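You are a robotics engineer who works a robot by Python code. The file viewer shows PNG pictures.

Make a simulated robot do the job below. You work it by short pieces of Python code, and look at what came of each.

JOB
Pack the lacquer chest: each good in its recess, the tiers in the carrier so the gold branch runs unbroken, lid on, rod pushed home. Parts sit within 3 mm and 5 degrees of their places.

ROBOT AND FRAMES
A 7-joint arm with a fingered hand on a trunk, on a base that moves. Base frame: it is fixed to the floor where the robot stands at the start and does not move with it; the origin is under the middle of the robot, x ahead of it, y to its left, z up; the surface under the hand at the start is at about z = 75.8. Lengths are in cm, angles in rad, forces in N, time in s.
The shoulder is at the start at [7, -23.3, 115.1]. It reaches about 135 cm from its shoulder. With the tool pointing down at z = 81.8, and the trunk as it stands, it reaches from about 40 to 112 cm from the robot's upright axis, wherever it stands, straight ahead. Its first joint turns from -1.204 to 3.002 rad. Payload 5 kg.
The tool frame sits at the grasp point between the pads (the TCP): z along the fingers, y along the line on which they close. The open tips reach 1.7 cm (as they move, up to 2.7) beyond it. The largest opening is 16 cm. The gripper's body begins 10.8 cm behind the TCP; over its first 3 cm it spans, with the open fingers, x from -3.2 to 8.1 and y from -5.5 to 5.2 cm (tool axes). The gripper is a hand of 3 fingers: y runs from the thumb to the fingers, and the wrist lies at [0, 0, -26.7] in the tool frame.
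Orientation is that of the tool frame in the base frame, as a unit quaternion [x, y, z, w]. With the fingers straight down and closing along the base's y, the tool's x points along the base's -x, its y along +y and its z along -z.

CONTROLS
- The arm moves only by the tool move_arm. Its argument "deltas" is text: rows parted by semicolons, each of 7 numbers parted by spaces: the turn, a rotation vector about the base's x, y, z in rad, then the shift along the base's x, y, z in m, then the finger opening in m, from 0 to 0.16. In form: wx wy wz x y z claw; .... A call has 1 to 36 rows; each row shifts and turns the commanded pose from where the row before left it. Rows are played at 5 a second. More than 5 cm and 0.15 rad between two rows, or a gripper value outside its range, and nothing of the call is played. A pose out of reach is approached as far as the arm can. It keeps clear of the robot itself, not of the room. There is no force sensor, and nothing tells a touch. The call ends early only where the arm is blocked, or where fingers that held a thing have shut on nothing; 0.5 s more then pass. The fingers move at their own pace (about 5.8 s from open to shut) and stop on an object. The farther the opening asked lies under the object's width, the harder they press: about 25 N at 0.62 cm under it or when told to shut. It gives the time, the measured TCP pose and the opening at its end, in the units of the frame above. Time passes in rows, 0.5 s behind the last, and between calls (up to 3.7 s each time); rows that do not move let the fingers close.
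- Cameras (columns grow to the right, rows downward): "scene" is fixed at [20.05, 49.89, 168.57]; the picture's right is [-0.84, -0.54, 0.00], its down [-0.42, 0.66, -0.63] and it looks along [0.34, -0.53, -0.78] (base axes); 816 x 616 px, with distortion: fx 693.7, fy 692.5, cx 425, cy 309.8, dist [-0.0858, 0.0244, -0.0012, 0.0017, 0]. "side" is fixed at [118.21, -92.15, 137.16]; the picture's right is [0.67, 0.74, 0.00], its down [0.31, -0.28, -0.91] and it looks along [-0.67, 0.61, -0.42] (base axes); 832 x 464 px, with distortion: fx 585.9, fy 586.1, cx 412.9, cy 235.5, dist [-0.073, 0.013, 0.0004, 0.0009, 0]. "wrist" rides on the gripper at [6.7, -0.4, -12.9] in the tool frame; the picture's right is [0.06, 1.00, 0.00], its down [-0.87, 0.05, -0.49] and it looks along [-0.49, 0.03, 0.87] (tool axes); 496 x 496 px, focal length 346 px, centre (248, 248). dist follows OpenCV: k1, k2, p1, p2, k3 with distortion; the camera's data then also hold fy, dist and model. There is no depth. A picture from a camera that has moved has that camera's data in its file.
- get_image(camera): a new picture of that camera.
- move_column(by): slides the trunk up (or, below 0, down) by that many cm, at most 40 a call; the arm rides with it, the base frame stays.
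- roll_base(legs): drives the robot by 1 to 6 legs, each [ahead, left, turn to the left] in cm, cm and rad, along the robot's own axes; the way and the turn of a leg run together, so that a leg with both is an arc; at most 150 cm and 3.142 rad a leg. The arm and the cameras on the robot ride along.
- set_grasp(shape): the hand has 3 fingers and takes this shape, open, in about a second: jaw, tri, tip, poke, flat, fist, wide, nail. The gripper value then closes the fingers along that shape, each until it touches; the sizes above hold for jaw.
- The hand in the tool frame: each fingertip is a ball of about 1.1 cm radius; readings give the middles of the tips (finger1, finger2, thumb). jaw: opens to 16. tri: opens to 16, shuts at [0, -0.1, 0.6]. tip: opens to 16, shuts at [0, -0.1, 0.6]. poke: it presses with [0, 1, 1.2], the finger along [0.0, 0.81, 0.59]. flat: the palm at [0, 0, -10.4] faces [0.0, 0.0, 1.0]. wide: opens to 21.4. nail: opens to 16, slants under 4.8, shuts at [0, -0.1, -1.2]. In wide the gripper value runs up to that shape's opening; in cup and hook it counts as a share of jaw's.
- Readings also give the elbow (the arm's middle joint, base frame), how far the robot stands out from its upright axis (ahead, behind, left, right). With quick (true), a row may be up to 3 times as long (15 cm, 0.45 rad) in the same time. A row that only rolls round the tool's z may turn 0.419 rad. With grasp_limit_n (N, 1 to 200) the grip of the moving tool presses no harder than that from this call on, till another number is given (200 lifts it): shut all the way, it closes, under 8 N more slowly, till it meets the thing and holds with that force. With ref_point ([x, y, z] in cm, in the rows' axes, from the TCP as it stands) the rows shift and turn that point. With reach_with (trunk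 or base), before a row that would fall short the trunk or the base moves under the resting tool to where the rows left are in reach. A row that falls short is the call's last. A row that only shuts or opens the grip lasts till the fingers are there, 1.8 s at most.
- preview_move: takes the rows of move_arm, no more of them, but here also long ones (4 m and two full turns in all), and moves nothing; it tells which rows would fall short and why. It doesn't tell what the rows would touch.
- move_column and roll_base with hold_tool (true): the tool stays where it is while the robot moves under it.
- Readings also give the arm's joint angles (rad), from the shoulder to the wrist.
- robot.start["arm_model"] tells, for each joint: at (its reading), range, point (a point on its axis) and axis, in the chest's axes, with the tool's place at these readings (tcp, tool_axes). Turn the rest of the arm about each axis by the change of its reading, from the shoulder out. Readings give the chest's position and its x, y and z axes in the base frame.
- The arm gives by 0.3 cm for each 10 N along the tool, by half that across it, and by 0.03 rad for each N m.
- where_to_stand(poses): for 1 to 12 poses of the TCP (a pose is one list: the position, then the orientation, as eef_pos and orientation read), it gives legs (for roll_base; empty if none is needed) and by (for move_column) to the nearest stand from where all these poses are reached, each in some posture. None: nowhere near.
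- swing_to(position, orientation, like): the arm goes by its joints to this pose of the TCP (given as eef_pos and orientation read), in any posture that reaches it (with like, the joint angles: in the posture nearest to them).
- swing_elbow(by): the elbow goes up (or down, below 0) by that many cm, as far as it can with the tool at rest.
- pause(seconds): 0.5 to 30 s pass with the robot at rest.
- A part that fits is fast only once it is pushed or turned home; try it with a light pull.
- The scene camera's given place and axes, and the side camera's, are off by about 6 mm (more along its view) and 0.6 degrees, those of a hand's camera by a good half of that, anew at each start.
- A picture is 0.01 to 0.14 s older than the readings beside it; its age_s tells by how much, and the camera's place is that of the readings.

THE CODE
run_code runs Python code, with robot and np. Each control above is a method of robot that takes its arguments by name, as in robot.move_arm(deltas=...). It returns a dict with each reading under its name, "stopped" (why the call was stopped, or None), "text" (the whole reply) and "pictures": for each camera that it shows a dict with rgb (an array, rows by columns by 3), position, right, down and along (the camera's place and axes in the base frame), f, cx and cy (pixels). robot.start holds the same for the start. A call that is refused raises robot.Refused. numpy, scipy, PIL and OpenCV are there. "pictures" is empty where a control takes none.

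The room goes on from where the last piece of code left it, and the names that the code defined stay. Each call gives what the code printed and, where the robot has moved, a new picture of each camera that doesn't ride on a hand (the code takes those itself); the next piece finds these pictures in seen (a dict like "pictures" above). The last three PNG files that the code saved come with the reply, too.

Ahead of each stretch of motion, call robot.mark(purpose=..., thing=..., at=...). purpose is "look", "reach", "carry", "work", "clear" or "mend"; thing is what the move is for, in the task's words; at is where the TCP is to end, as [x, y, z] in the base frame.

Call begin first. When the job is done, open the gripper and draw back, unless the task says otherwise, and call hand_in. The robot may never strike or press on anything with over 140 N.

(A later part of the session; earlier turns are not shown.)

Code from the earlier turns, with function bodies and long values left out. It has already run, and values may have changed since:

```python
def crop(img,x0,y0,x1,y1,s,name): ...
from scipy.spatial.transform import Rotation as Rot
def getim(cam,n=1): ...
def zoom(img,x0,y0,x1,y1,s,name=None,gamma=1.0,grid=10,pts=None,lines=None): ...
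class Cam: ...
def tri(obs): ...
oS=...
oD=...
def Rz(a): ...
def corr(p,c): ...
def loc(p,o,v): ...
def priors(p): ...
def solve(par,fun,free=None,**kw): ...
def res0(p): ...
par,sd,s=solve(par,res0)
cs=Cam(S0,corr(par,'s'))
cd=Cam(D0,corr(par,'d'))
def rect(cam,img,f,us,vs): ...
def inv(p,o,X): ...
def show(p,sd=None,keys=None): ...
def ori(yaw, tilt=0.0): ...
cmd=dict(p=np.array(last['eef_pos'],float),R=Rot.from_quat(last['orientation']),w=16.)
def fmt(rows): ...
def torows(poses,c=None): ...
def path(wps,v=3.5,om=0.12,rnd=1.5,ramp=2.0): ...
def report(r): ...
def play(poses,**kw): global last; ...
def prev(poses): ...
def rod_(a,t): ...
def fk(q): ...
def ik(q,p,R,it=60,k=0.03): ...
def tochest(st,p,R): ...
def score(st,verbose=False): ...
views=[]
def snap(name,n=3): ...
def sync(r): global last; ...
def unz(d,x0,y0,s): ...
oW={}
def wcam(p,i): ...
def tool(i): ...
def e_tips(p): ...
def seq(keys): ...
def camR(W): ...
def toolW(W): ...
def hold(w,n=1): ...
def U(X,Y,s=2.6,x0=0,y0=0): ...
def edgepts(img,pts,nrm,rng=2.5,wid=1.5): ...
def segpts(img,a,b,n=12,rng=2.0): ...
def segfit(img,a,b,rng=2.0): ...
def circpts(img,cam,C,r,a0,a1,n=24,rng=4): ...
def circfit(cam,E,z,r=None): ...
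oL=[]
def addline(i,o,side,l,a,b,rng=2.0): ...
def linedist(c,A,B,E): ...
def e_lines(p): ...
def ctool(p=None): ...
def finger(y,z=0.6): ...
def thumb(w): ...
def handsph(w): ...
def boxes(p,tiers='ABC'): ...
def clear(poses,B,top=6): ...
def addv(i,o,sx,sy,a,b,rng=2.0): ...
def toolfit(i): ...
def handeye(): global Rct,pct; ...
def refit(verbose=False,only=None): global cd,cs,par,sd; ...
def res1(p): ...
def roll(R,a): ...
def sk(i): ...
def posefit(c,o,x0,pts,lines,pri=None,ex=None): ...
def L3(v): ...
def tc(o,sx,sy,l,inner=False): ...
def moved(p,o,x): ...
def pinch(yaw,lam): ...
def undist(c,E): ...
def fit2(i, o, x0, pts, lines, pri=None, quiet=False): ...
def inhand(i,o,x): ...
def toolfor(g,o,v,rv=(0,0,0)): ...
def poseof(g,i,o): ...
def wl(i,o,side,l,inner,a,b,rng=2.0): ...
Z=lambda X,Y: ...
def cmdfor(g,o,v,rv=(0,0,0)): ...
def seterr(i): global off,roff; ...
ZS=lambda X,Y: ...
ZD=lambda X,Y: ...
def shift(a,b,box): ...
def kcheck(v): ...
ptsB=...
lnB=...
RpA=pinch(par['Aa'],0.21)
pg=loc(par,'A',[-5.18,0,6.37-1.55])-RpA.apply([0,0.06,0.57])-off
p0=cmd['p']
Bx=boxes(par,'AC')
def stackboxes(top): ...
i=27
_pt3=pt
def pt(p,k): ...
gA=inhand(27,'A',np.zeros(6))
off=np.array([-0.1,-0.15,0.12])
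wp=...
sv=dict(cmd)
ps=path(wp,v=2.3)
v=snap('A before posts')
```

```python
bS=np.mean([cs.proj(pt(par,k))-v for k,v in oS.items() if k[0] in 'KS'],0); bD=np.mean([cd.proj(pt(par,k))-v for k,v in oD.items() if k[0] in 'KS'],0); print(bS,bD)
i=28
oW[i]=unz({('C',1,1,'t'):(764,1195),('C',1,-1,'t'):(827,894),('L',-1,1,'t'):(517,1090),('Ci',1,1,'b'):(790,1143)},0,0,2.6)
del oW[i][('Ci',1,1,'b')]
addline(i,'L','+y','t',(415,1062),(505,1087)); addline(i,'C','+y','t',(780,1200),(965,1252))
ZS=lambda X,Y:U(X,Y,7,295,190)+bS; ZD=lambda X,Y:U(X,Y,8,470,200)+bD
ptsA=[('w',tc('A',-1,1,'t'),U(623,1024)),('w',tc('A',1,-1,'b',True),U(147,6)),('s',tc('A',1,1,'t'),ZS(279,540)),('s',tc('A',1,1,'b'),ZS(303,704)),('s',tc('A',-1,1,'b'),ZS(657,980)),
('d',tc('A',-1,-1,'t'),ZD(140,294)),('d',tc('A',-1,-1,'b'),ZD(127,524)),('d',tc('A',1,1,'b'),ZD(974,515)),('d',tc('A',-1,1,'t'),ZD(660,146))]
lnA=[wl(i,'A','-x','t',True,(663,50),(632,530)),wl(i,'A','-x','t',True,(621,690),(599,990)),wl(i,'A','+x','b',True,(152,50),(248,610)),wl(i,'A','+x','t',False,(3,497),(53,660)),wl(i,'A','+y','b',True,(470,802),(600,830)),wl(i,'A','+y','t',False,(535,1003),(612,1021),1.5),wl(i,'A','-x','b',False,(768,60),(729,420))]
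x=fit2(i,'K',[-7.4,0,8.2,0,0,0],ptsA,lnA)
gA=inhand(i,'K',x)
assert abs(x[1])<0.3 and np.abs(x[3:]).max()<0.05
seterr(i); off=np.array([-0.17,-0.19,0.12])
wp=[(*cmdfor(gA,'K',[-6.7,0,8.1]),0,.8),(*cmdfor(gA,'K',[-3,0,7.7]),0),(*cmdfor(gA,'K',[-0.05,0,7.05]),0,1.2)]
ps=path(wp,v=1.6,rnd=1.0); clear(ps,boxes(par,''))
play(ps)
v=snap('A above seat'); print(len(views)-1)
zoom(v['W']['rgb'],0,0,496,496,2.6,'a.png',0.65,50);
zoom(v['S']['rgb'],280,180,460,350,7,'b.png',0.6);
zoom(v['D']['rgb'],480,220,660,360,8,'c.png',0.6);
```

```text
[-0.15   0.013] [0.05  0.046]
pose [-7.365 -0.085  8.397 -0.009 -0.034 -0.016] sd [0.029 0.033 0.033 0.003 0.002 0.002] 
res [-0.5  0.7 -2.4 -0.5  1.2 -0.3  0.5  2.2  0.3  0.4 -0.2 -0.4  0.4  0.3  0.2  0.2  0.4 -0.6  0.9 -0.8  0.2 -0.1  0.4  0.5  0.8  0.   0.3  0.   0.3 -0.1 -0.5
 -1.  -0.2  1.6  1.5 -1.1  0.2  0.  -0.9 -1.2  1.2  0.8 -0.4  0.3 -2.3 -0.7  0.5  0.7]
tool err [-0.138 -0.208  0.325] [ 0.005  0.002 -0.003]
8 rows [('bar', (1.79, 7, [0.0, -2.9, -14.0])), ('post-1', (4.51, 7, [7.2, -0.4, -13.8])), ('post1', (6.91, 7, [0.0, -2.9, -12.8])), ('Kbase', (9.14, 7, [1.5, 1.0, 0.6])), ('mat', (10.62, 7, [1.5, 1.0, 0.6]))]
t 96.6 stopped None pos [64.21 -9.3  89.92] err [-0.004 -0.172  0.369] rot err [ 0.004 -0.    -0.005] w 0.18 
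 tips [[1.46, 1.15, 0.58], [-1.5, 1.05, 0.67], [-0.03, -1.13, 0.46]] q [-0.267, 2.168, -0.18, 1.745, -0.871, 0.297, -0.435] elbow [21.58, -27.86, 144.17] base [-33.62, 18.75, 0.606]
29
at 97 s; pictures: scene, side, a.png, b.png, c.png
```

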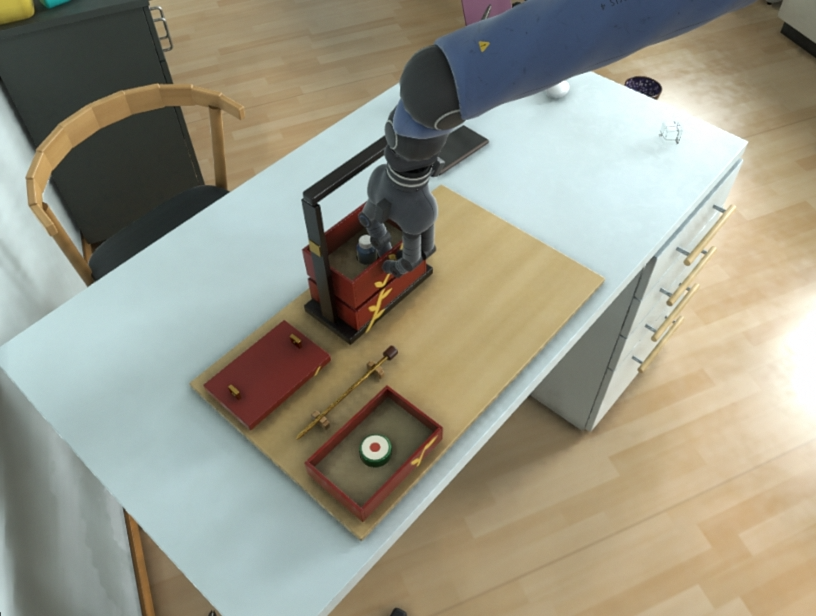

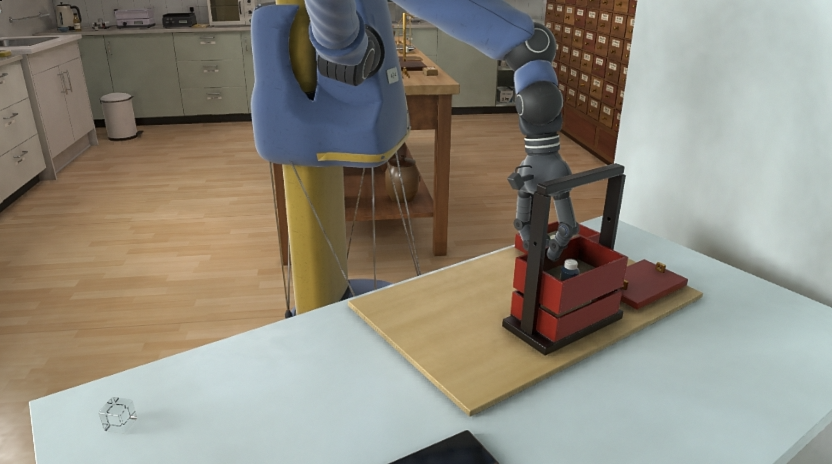

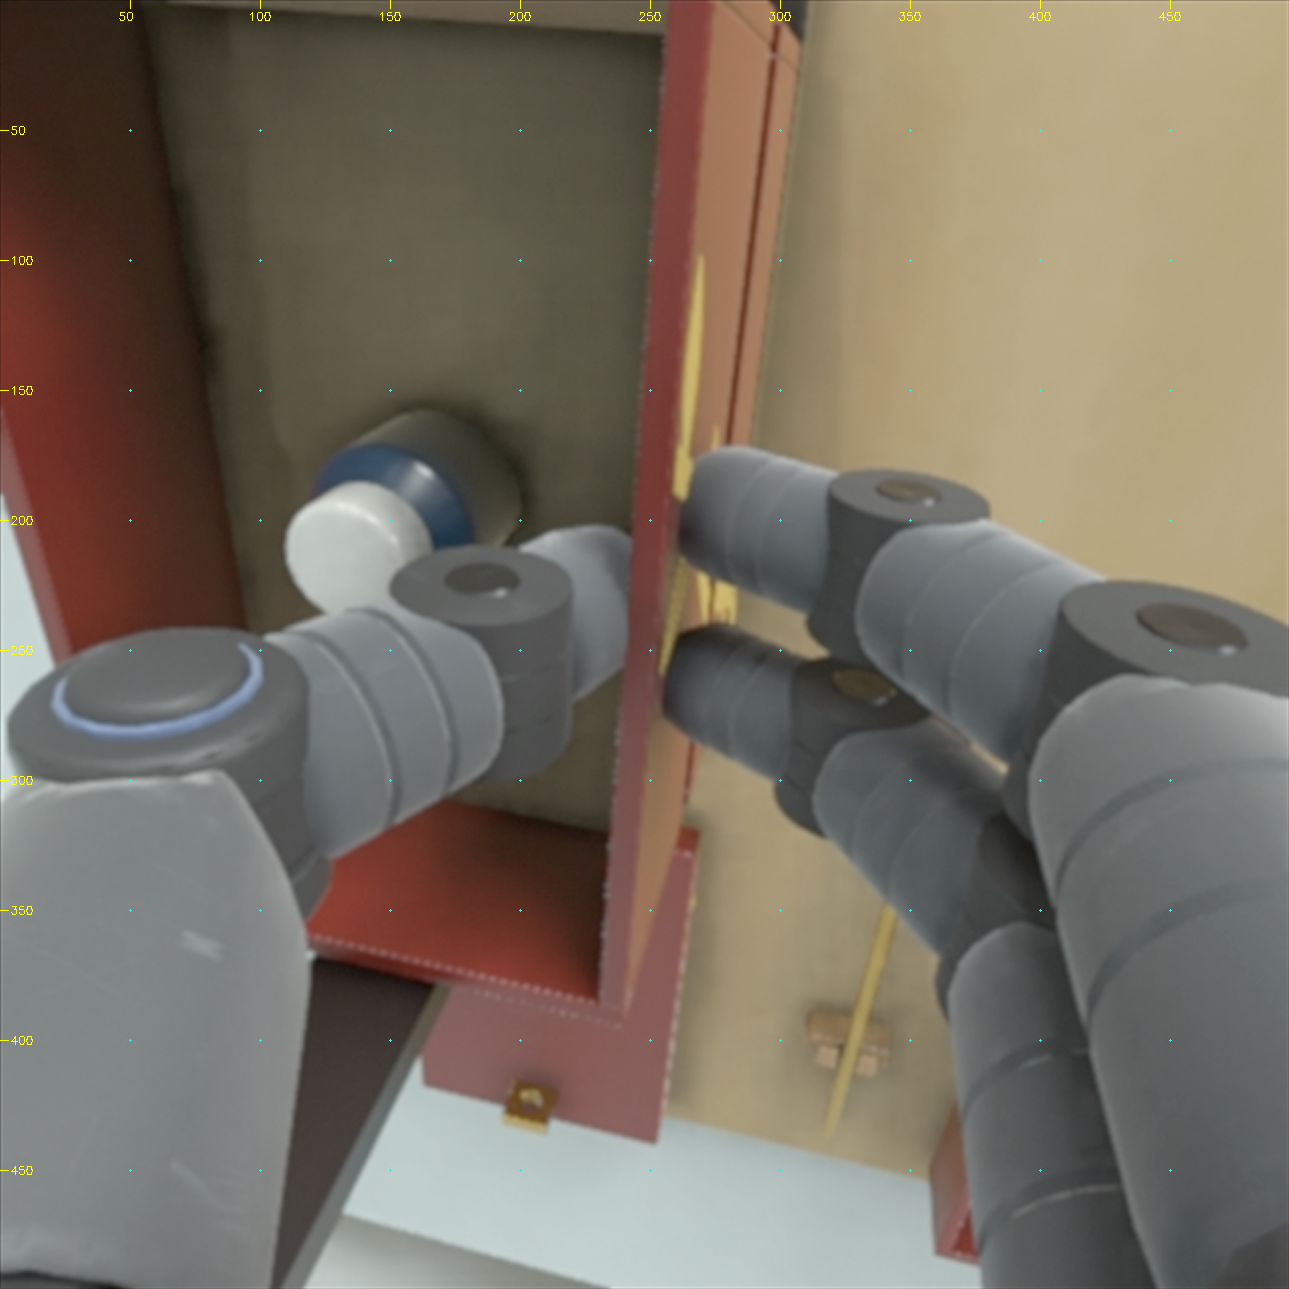

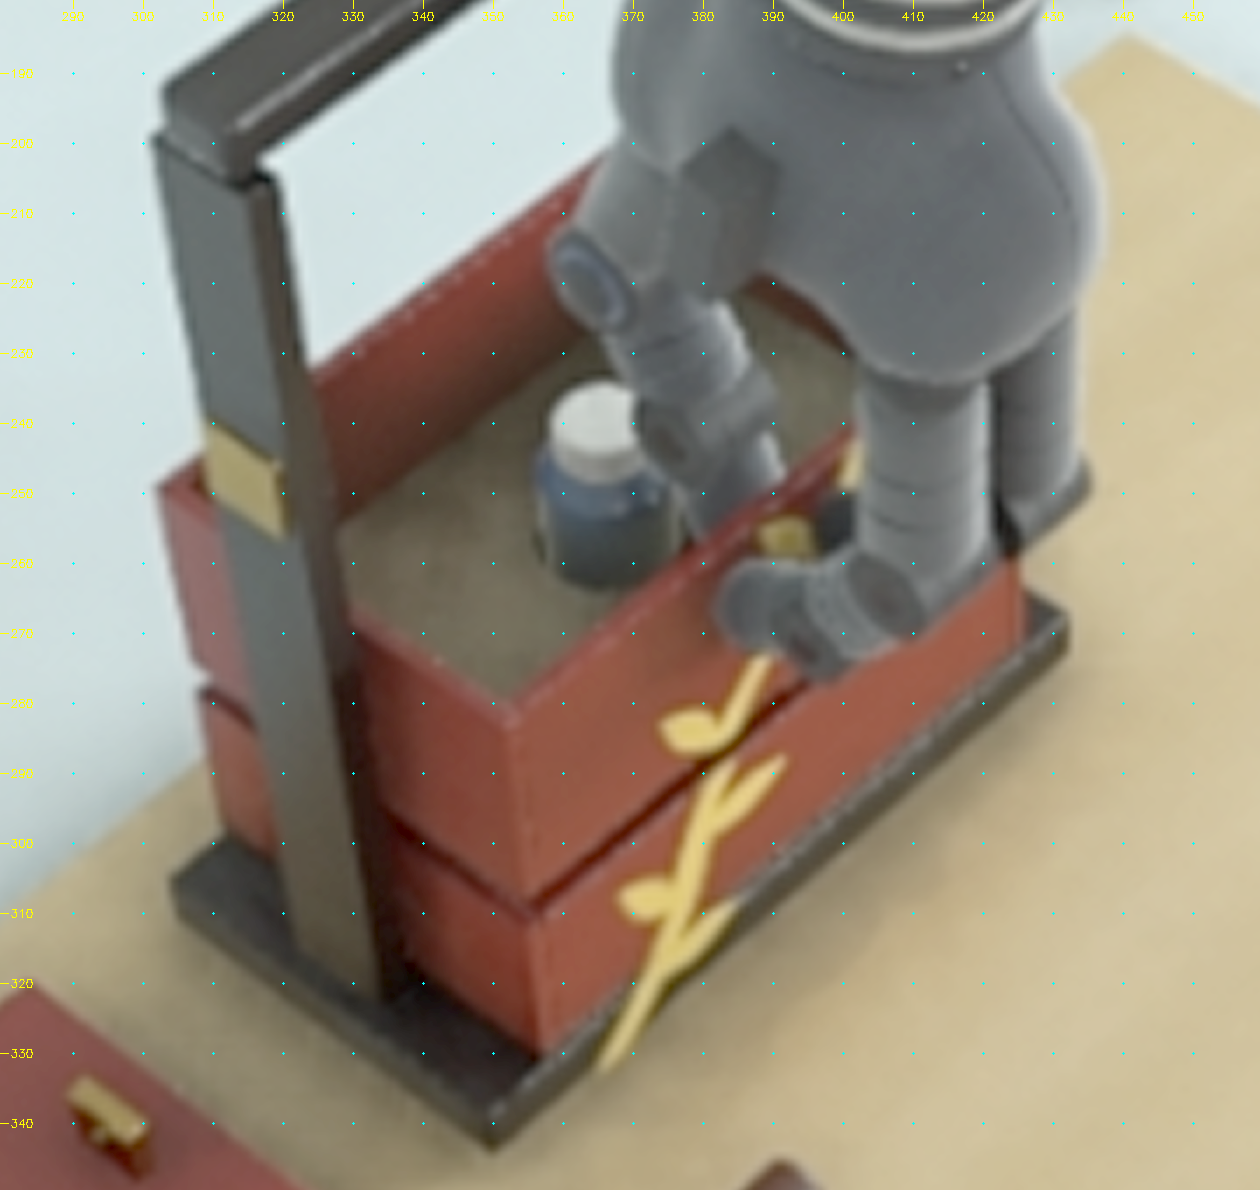

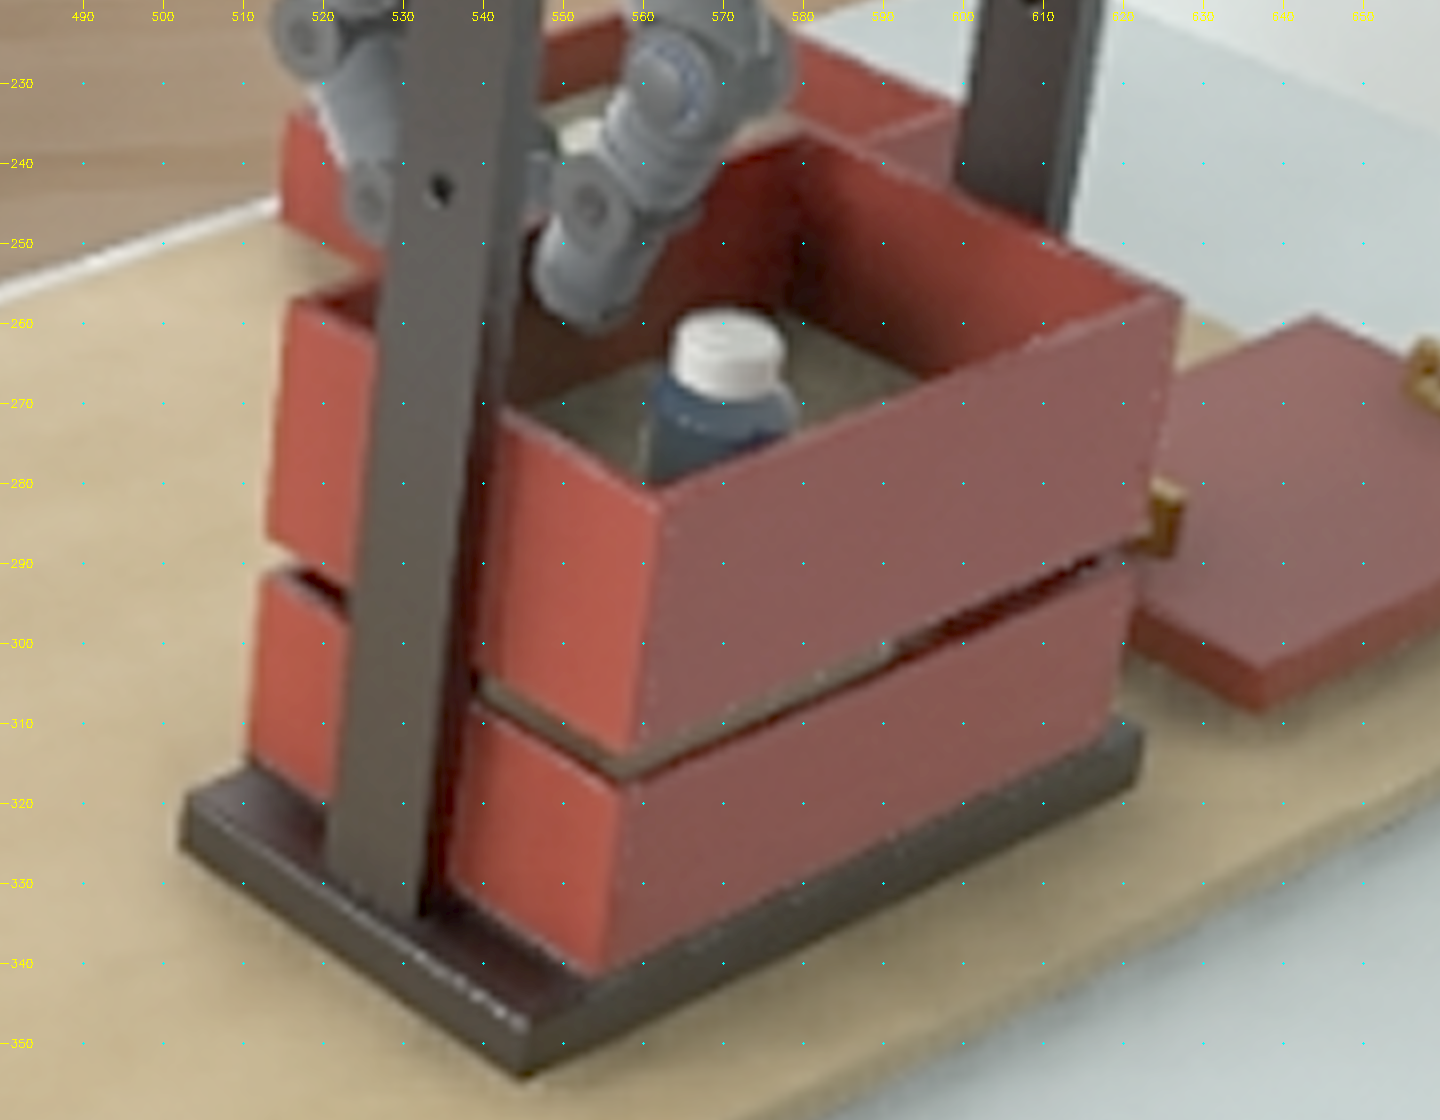

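```python
i=29
oW[i]=unz({('C',1,1,'t'):(937,1255),('L',-1,1,'t'):(657,1144),('L',-1,-1,'b'):(701,829),('L',1,1,'t'):(425,1083),('S',-1,-1,'b'):(801,45)},0,0,2.6)
addv(i,'Po',-1,1,(415,1065),(345,1205)); addline(i,'S','-x','t',(777,70),(735,430),1.2)
ZS=lambda X,Y:U(X,Y,7,280,180)+bS; ZD=lambda X,Y:U(X,Y,8,480,220)+bD
ptsA=[('w',tc('A',-1,1,'t'),U(623,1026)),('s',tc('A',1,1,'t'),ZS(156,487)),('s',tc('A',1,1,'b'),ZS(192,659)),('s',tc('A',-1,1,'b'),ZS(531,903)),
('d',tc('A',-1,-1,'t'),ZD(287,301)),('d',tc('A',-1,-1,'b'),ZD(264,539)),('d',tc('A',1,1,'t'),ZD(1185,298)),('d',tc('A',1,-1,'t'),ZD(662,504)),('d',tc('A',1,-1,'b'),ZD(630,759))]
lnA=[wl(i,'A','-x','t',True,(664,50),(633,530)),wl(i,'A','-x','t',True,(621,690),(599,990)),wl(i,'A','+x','b',True,(152,50),(248,610)),wl(i,'A','+x','t',False,(3,500),(53,660)),wl(i,'A','+y','b',True,(470,803),(600,831)),wl(i,'A','+y','t',False,(325,957),(425,982),1.5),wl(i,'A','-x','b',False,(769,70),(728,430),1.2)]
x=fit2(i,'K',[0,0,7.2,0,0,0],[p for p in ptsA if p[0]!='w'],[])
x=fit2(i,'K',[0,0,7.2,0,0,0],ptsA,lnA)
gA=inhand(i,'K',x); kcheck(v)
```

```text
pose [ 0.136 -0.163  7.218 -0.01  -0.002  0.007] sd [0.06  0.065 0.042 0.006 0.007 0.004] 
res [-0.1 -0.   0.1  0.7 -0.5 -0.8 -0.   0.4  0.1  0.3 -0.4  0.1  0.3  0.1 -0.4 -0.9  0.1  0.6  0.9 -0.5  0.5 -0.8 -0.7  0.5 -1.   0.9  0.2 -0.5  0.5  0.2  0.3
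  1.2  0.9 -0.9  0.2  0.2]
pose [ 0.048 -0.031  7.254  0.002  0.004  0.   ] sd [0.016 0.026 0.03  0.003 0.002 0.002] 
res [-0.1  0.6 -0.5 -0.9 -0.7  0.7 -2.  -0.7 -0.1 -0.   0.3 -0.7  0.  -1.1 -0.8  0.6 -1.1 -1.  -0.1 -0.1  0.2  0.7  0.   0.9 -0.1 -0.3  0.4  0.1 -0.7 -0.7 -0.4
 -0.2 -0.1  1.1  0.6 -0.2  0.2 -0.4 -1.   0.7 -0.9  0.6  0.2 -0.4  0.5  0.1  0.4  0.6  1.5 -1.6  0.4  0.1]
tool err [-0.022 -0.176  0.261] [ 0.006  0.002 -0.004]
carrier shift px (array([0.13, 0.05]), 0.999) (array([-0.14, -0.12]), 0.998) (array([0.23, 0.04]), 0.983) (array([ 0.21, -0.22]), 0.994)
at 97 s; pictures: none, as the robot has not moved
```

```python
seterr(i)
ps=[(*cmdfor(gA,'K',[-0.02,0.02,z],[0,0.004,0]),0) for z in (7.05,6.8,6.55,6.3,6.12)]
play(ps)
v=snap('A seated'); print(len(views)-1)
zoom(v['W']['rgb'],0,0,496,496,2.6,'a.png',0.65,50);
zoom(v['S']['rgb'],280,180,460,350,7,'b.png',0.6);
zoom(v['D']['rgb'],480,220,660,360,8,'c.png',0.6);
```

```text
t 97.9 stopped None pos [64.24 -9.14 88.93] err [ 0.085 -0.083  0.513] rot err [ 0.006 -0.003 -0.004] w 0.2 
 tips [[1.5, 1.07, 0.53], [-1.5, 1.05, 0.67], [-0.03, -1.13, 0.46]] q [-0.279, 2.157, -0.176, 1.749, -0.864, 0.279, -0.429] elbow [22.33, -27.99, 143.73] base [-33.62, 18.75, 0.606]
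30
at 98 s; pictures: scene, side, a.png, b.png, c.png
```

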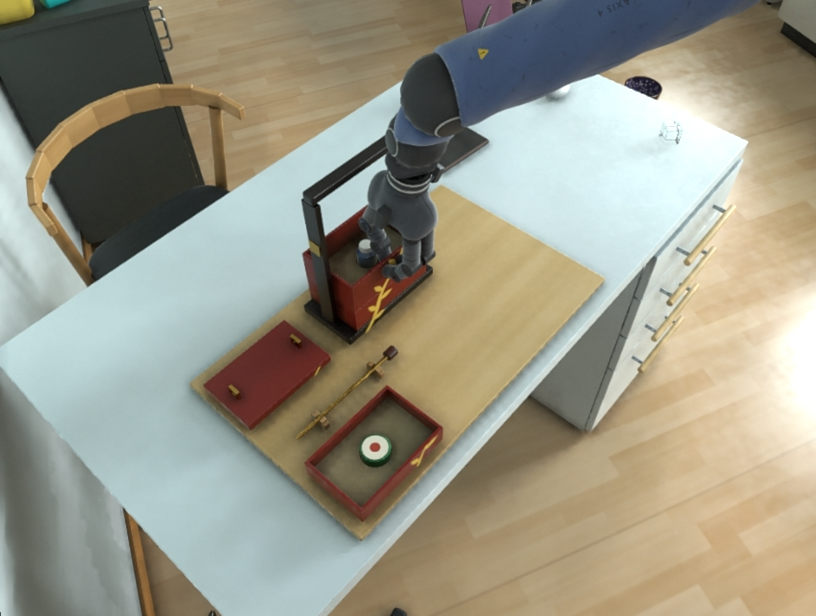

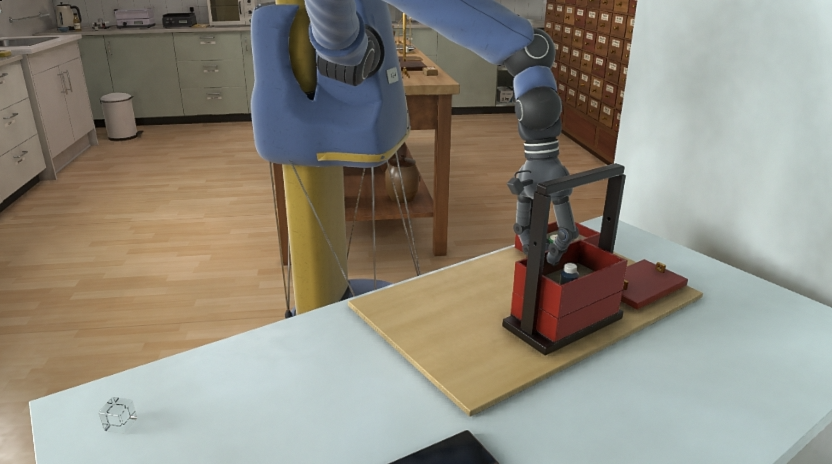

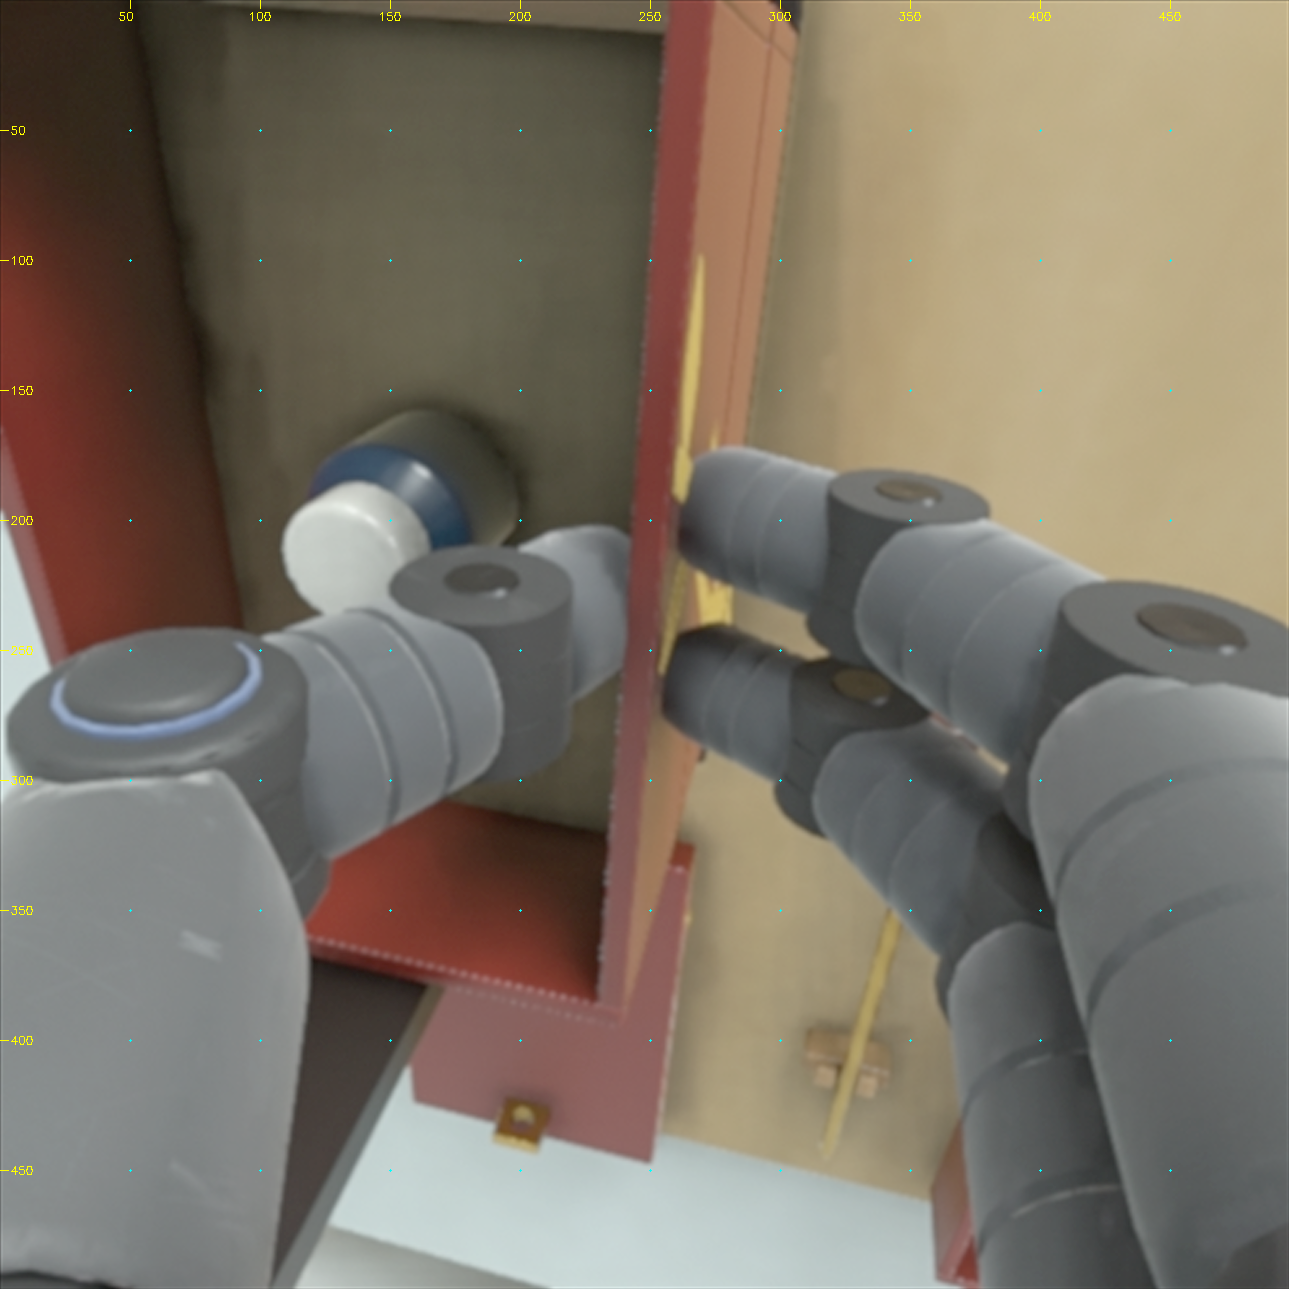

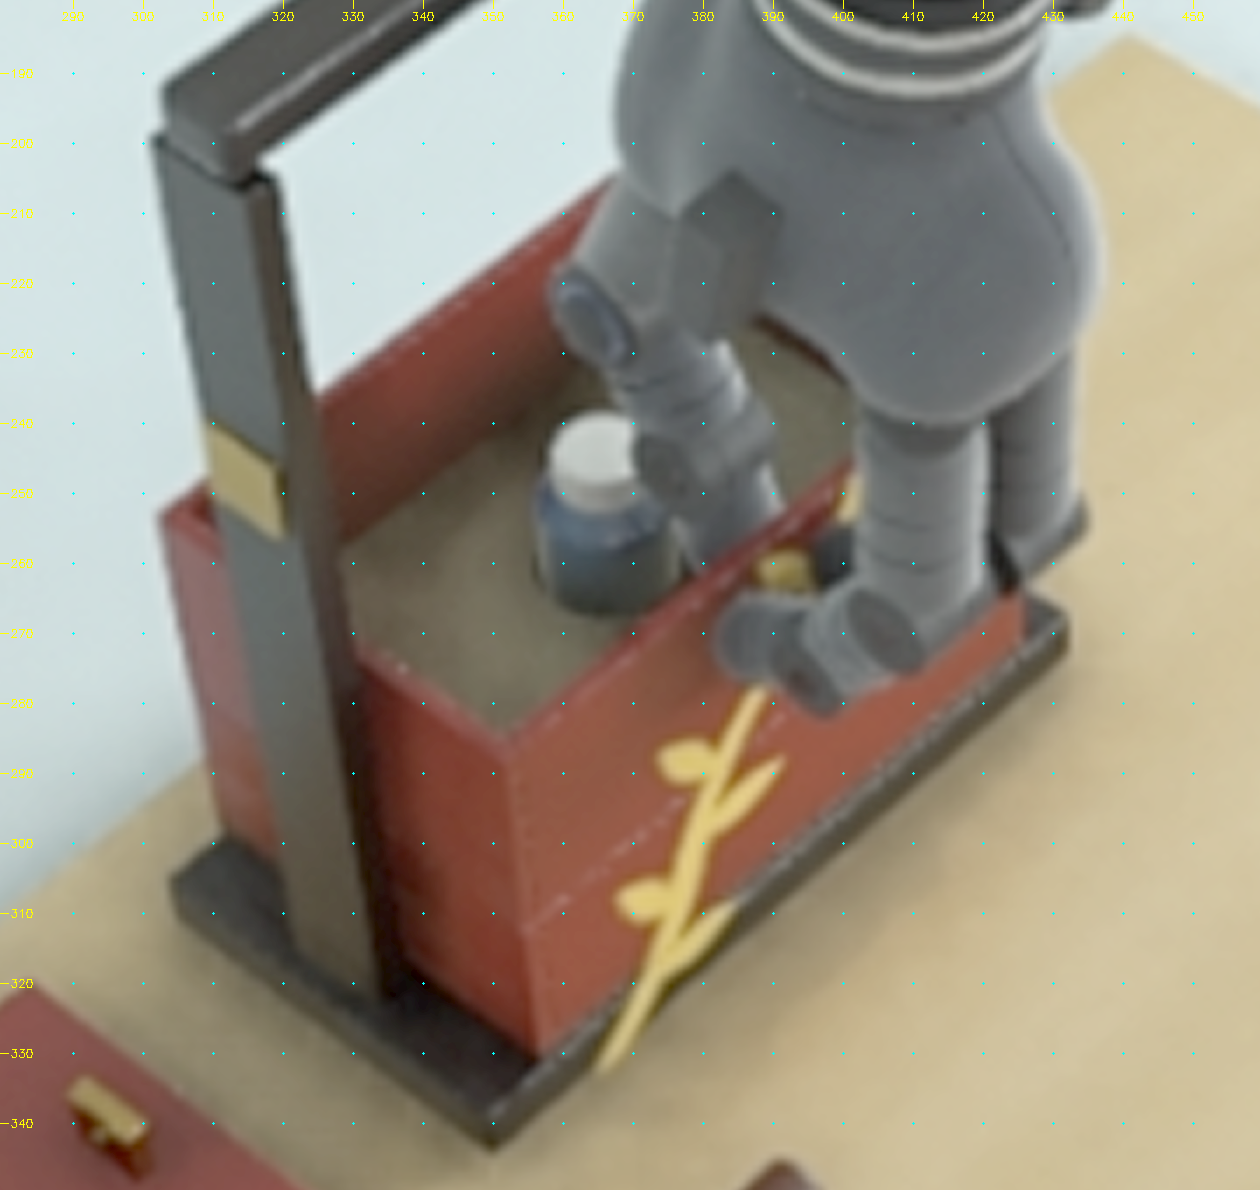

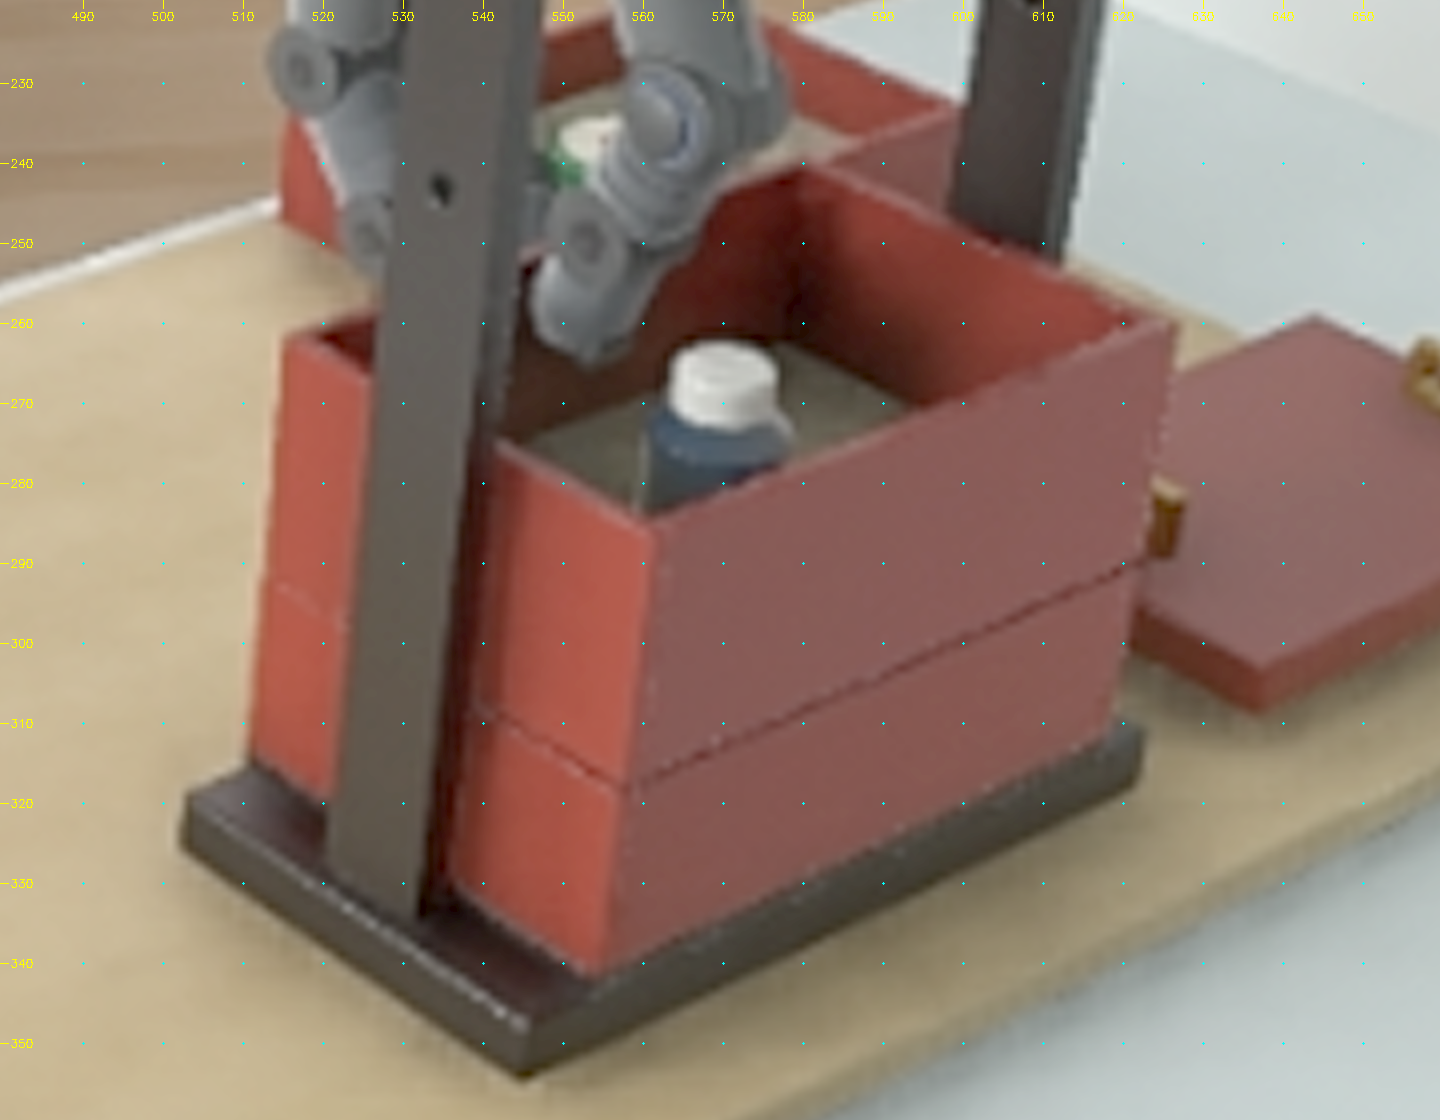

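```python
robot.mark(purpose='clear',thing='middle tier (with the bottle)',at=list(map(float,cmd['p'])))
play(hold(1.7))
off=np.array([-0.08,-0.1,0.22]); RpC=pinch(par['Ca'],0.21)
pg=loc(par,'C',[-5.22,0,3.9-1.25])-RpC.apply([0,0.06,0.57])-off
p0=cmd['p']
ps=path([(p0+L3([-.1,0,3.4]),cmd['R'],1.7,1.4),(p0+L3([-6,2,3.8]),RpC,1.7,2.5),(pg+[3,-4,8],RpC,1.6),(pg+[0,0,3.4],RpC,1.6,2.2),(pg,RpC,1.6,1.1)],v=3.2)
Bx=boxes(par,'C'); Bx['tin']=(loc(par,'C',[0,0,1.9]),par['Ca'],np.array([2.15,2.15,1.0]))
clear(ps,{**Bx,**stackboxes(12.55)})
robot.mark(purpose='reach',thing='top tier (with the tin)',at=list(map(float,pg)))
play(ps)
v=snap('C astride'); print(inv(par,'C',toolW(v['W'])[0]),len(views)-1)
zoom(v['W']['rgb'],0,0,496,496,2.6,'a.png',0.65,50);
zoom(v['S']['rgb'],280,180,460,350,7,'b.png',0.6);
zoom(v['D']['rgb'],480,220,660,360,8,'c.png',0.6); kcheck(v)
```

```text
t 99.0 stopped None pos [64.21 -9.19 88.72] err [ 0.055 -0.133  0.303] rot err [ 0.005 -0.005 -0.004] w 1.72 
 tips [[1.5, 1.92, 0.72], [-1.5, 1.89, 0.63], [-0.01, -1.96, 0.55]] q [-0.279, 2.155, -0.176, 1.751, -0.862, 0.274, -0.429] elbow [22.39, -27.91, 143.37] base [-33.62, 18.75, 0.606]
21 rows [('tin', (-0.19, 20, [0.0, -2.2, 0.2])), ('Cx-1', (0.4, 20, [1.5, 1.8, 0.6])), ('Sx-1', (0.5, 0, [1.5, 1.9, 0.6])), ('mat', (0.98, 20, [-1.5, 1.8, 0.6])), ('bar', (1.76, 2, [0.0, -2.9, -12.8])), ('post-1', (4.6, 0, [7.2, -0.4, -13.8]))]
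t 103.5 stopped None pos [45.26 16.   80.34] err [ 0.168 -0.057  0.275] rot err [ 0.006 -0.003 -0.001] w 1.6 
 tips [[1.5, 1.92, 0.72], [-1.5, 1.8, 0.58], [-0.01, -1.96, 0.55]] q [-0.649, 2.304, 0.257, 2.185, -0.871, -0.028, 0.206] elbow [30.81, -14.43, 143.67] base [-33.62, 18.75, 0.606]
[-5.159 -0.096  3.273] 31
carrier shift px (array([-0.02,  0.09]), 0.998) (array([ 0.01, -0.12]), 0.999) (array([ 0.27, -0.03]), 0.984) (array([ 0.18, -0.11]), 0.994)
at 104 s; pictures: scene, side, a.png, b.png, c.png
```

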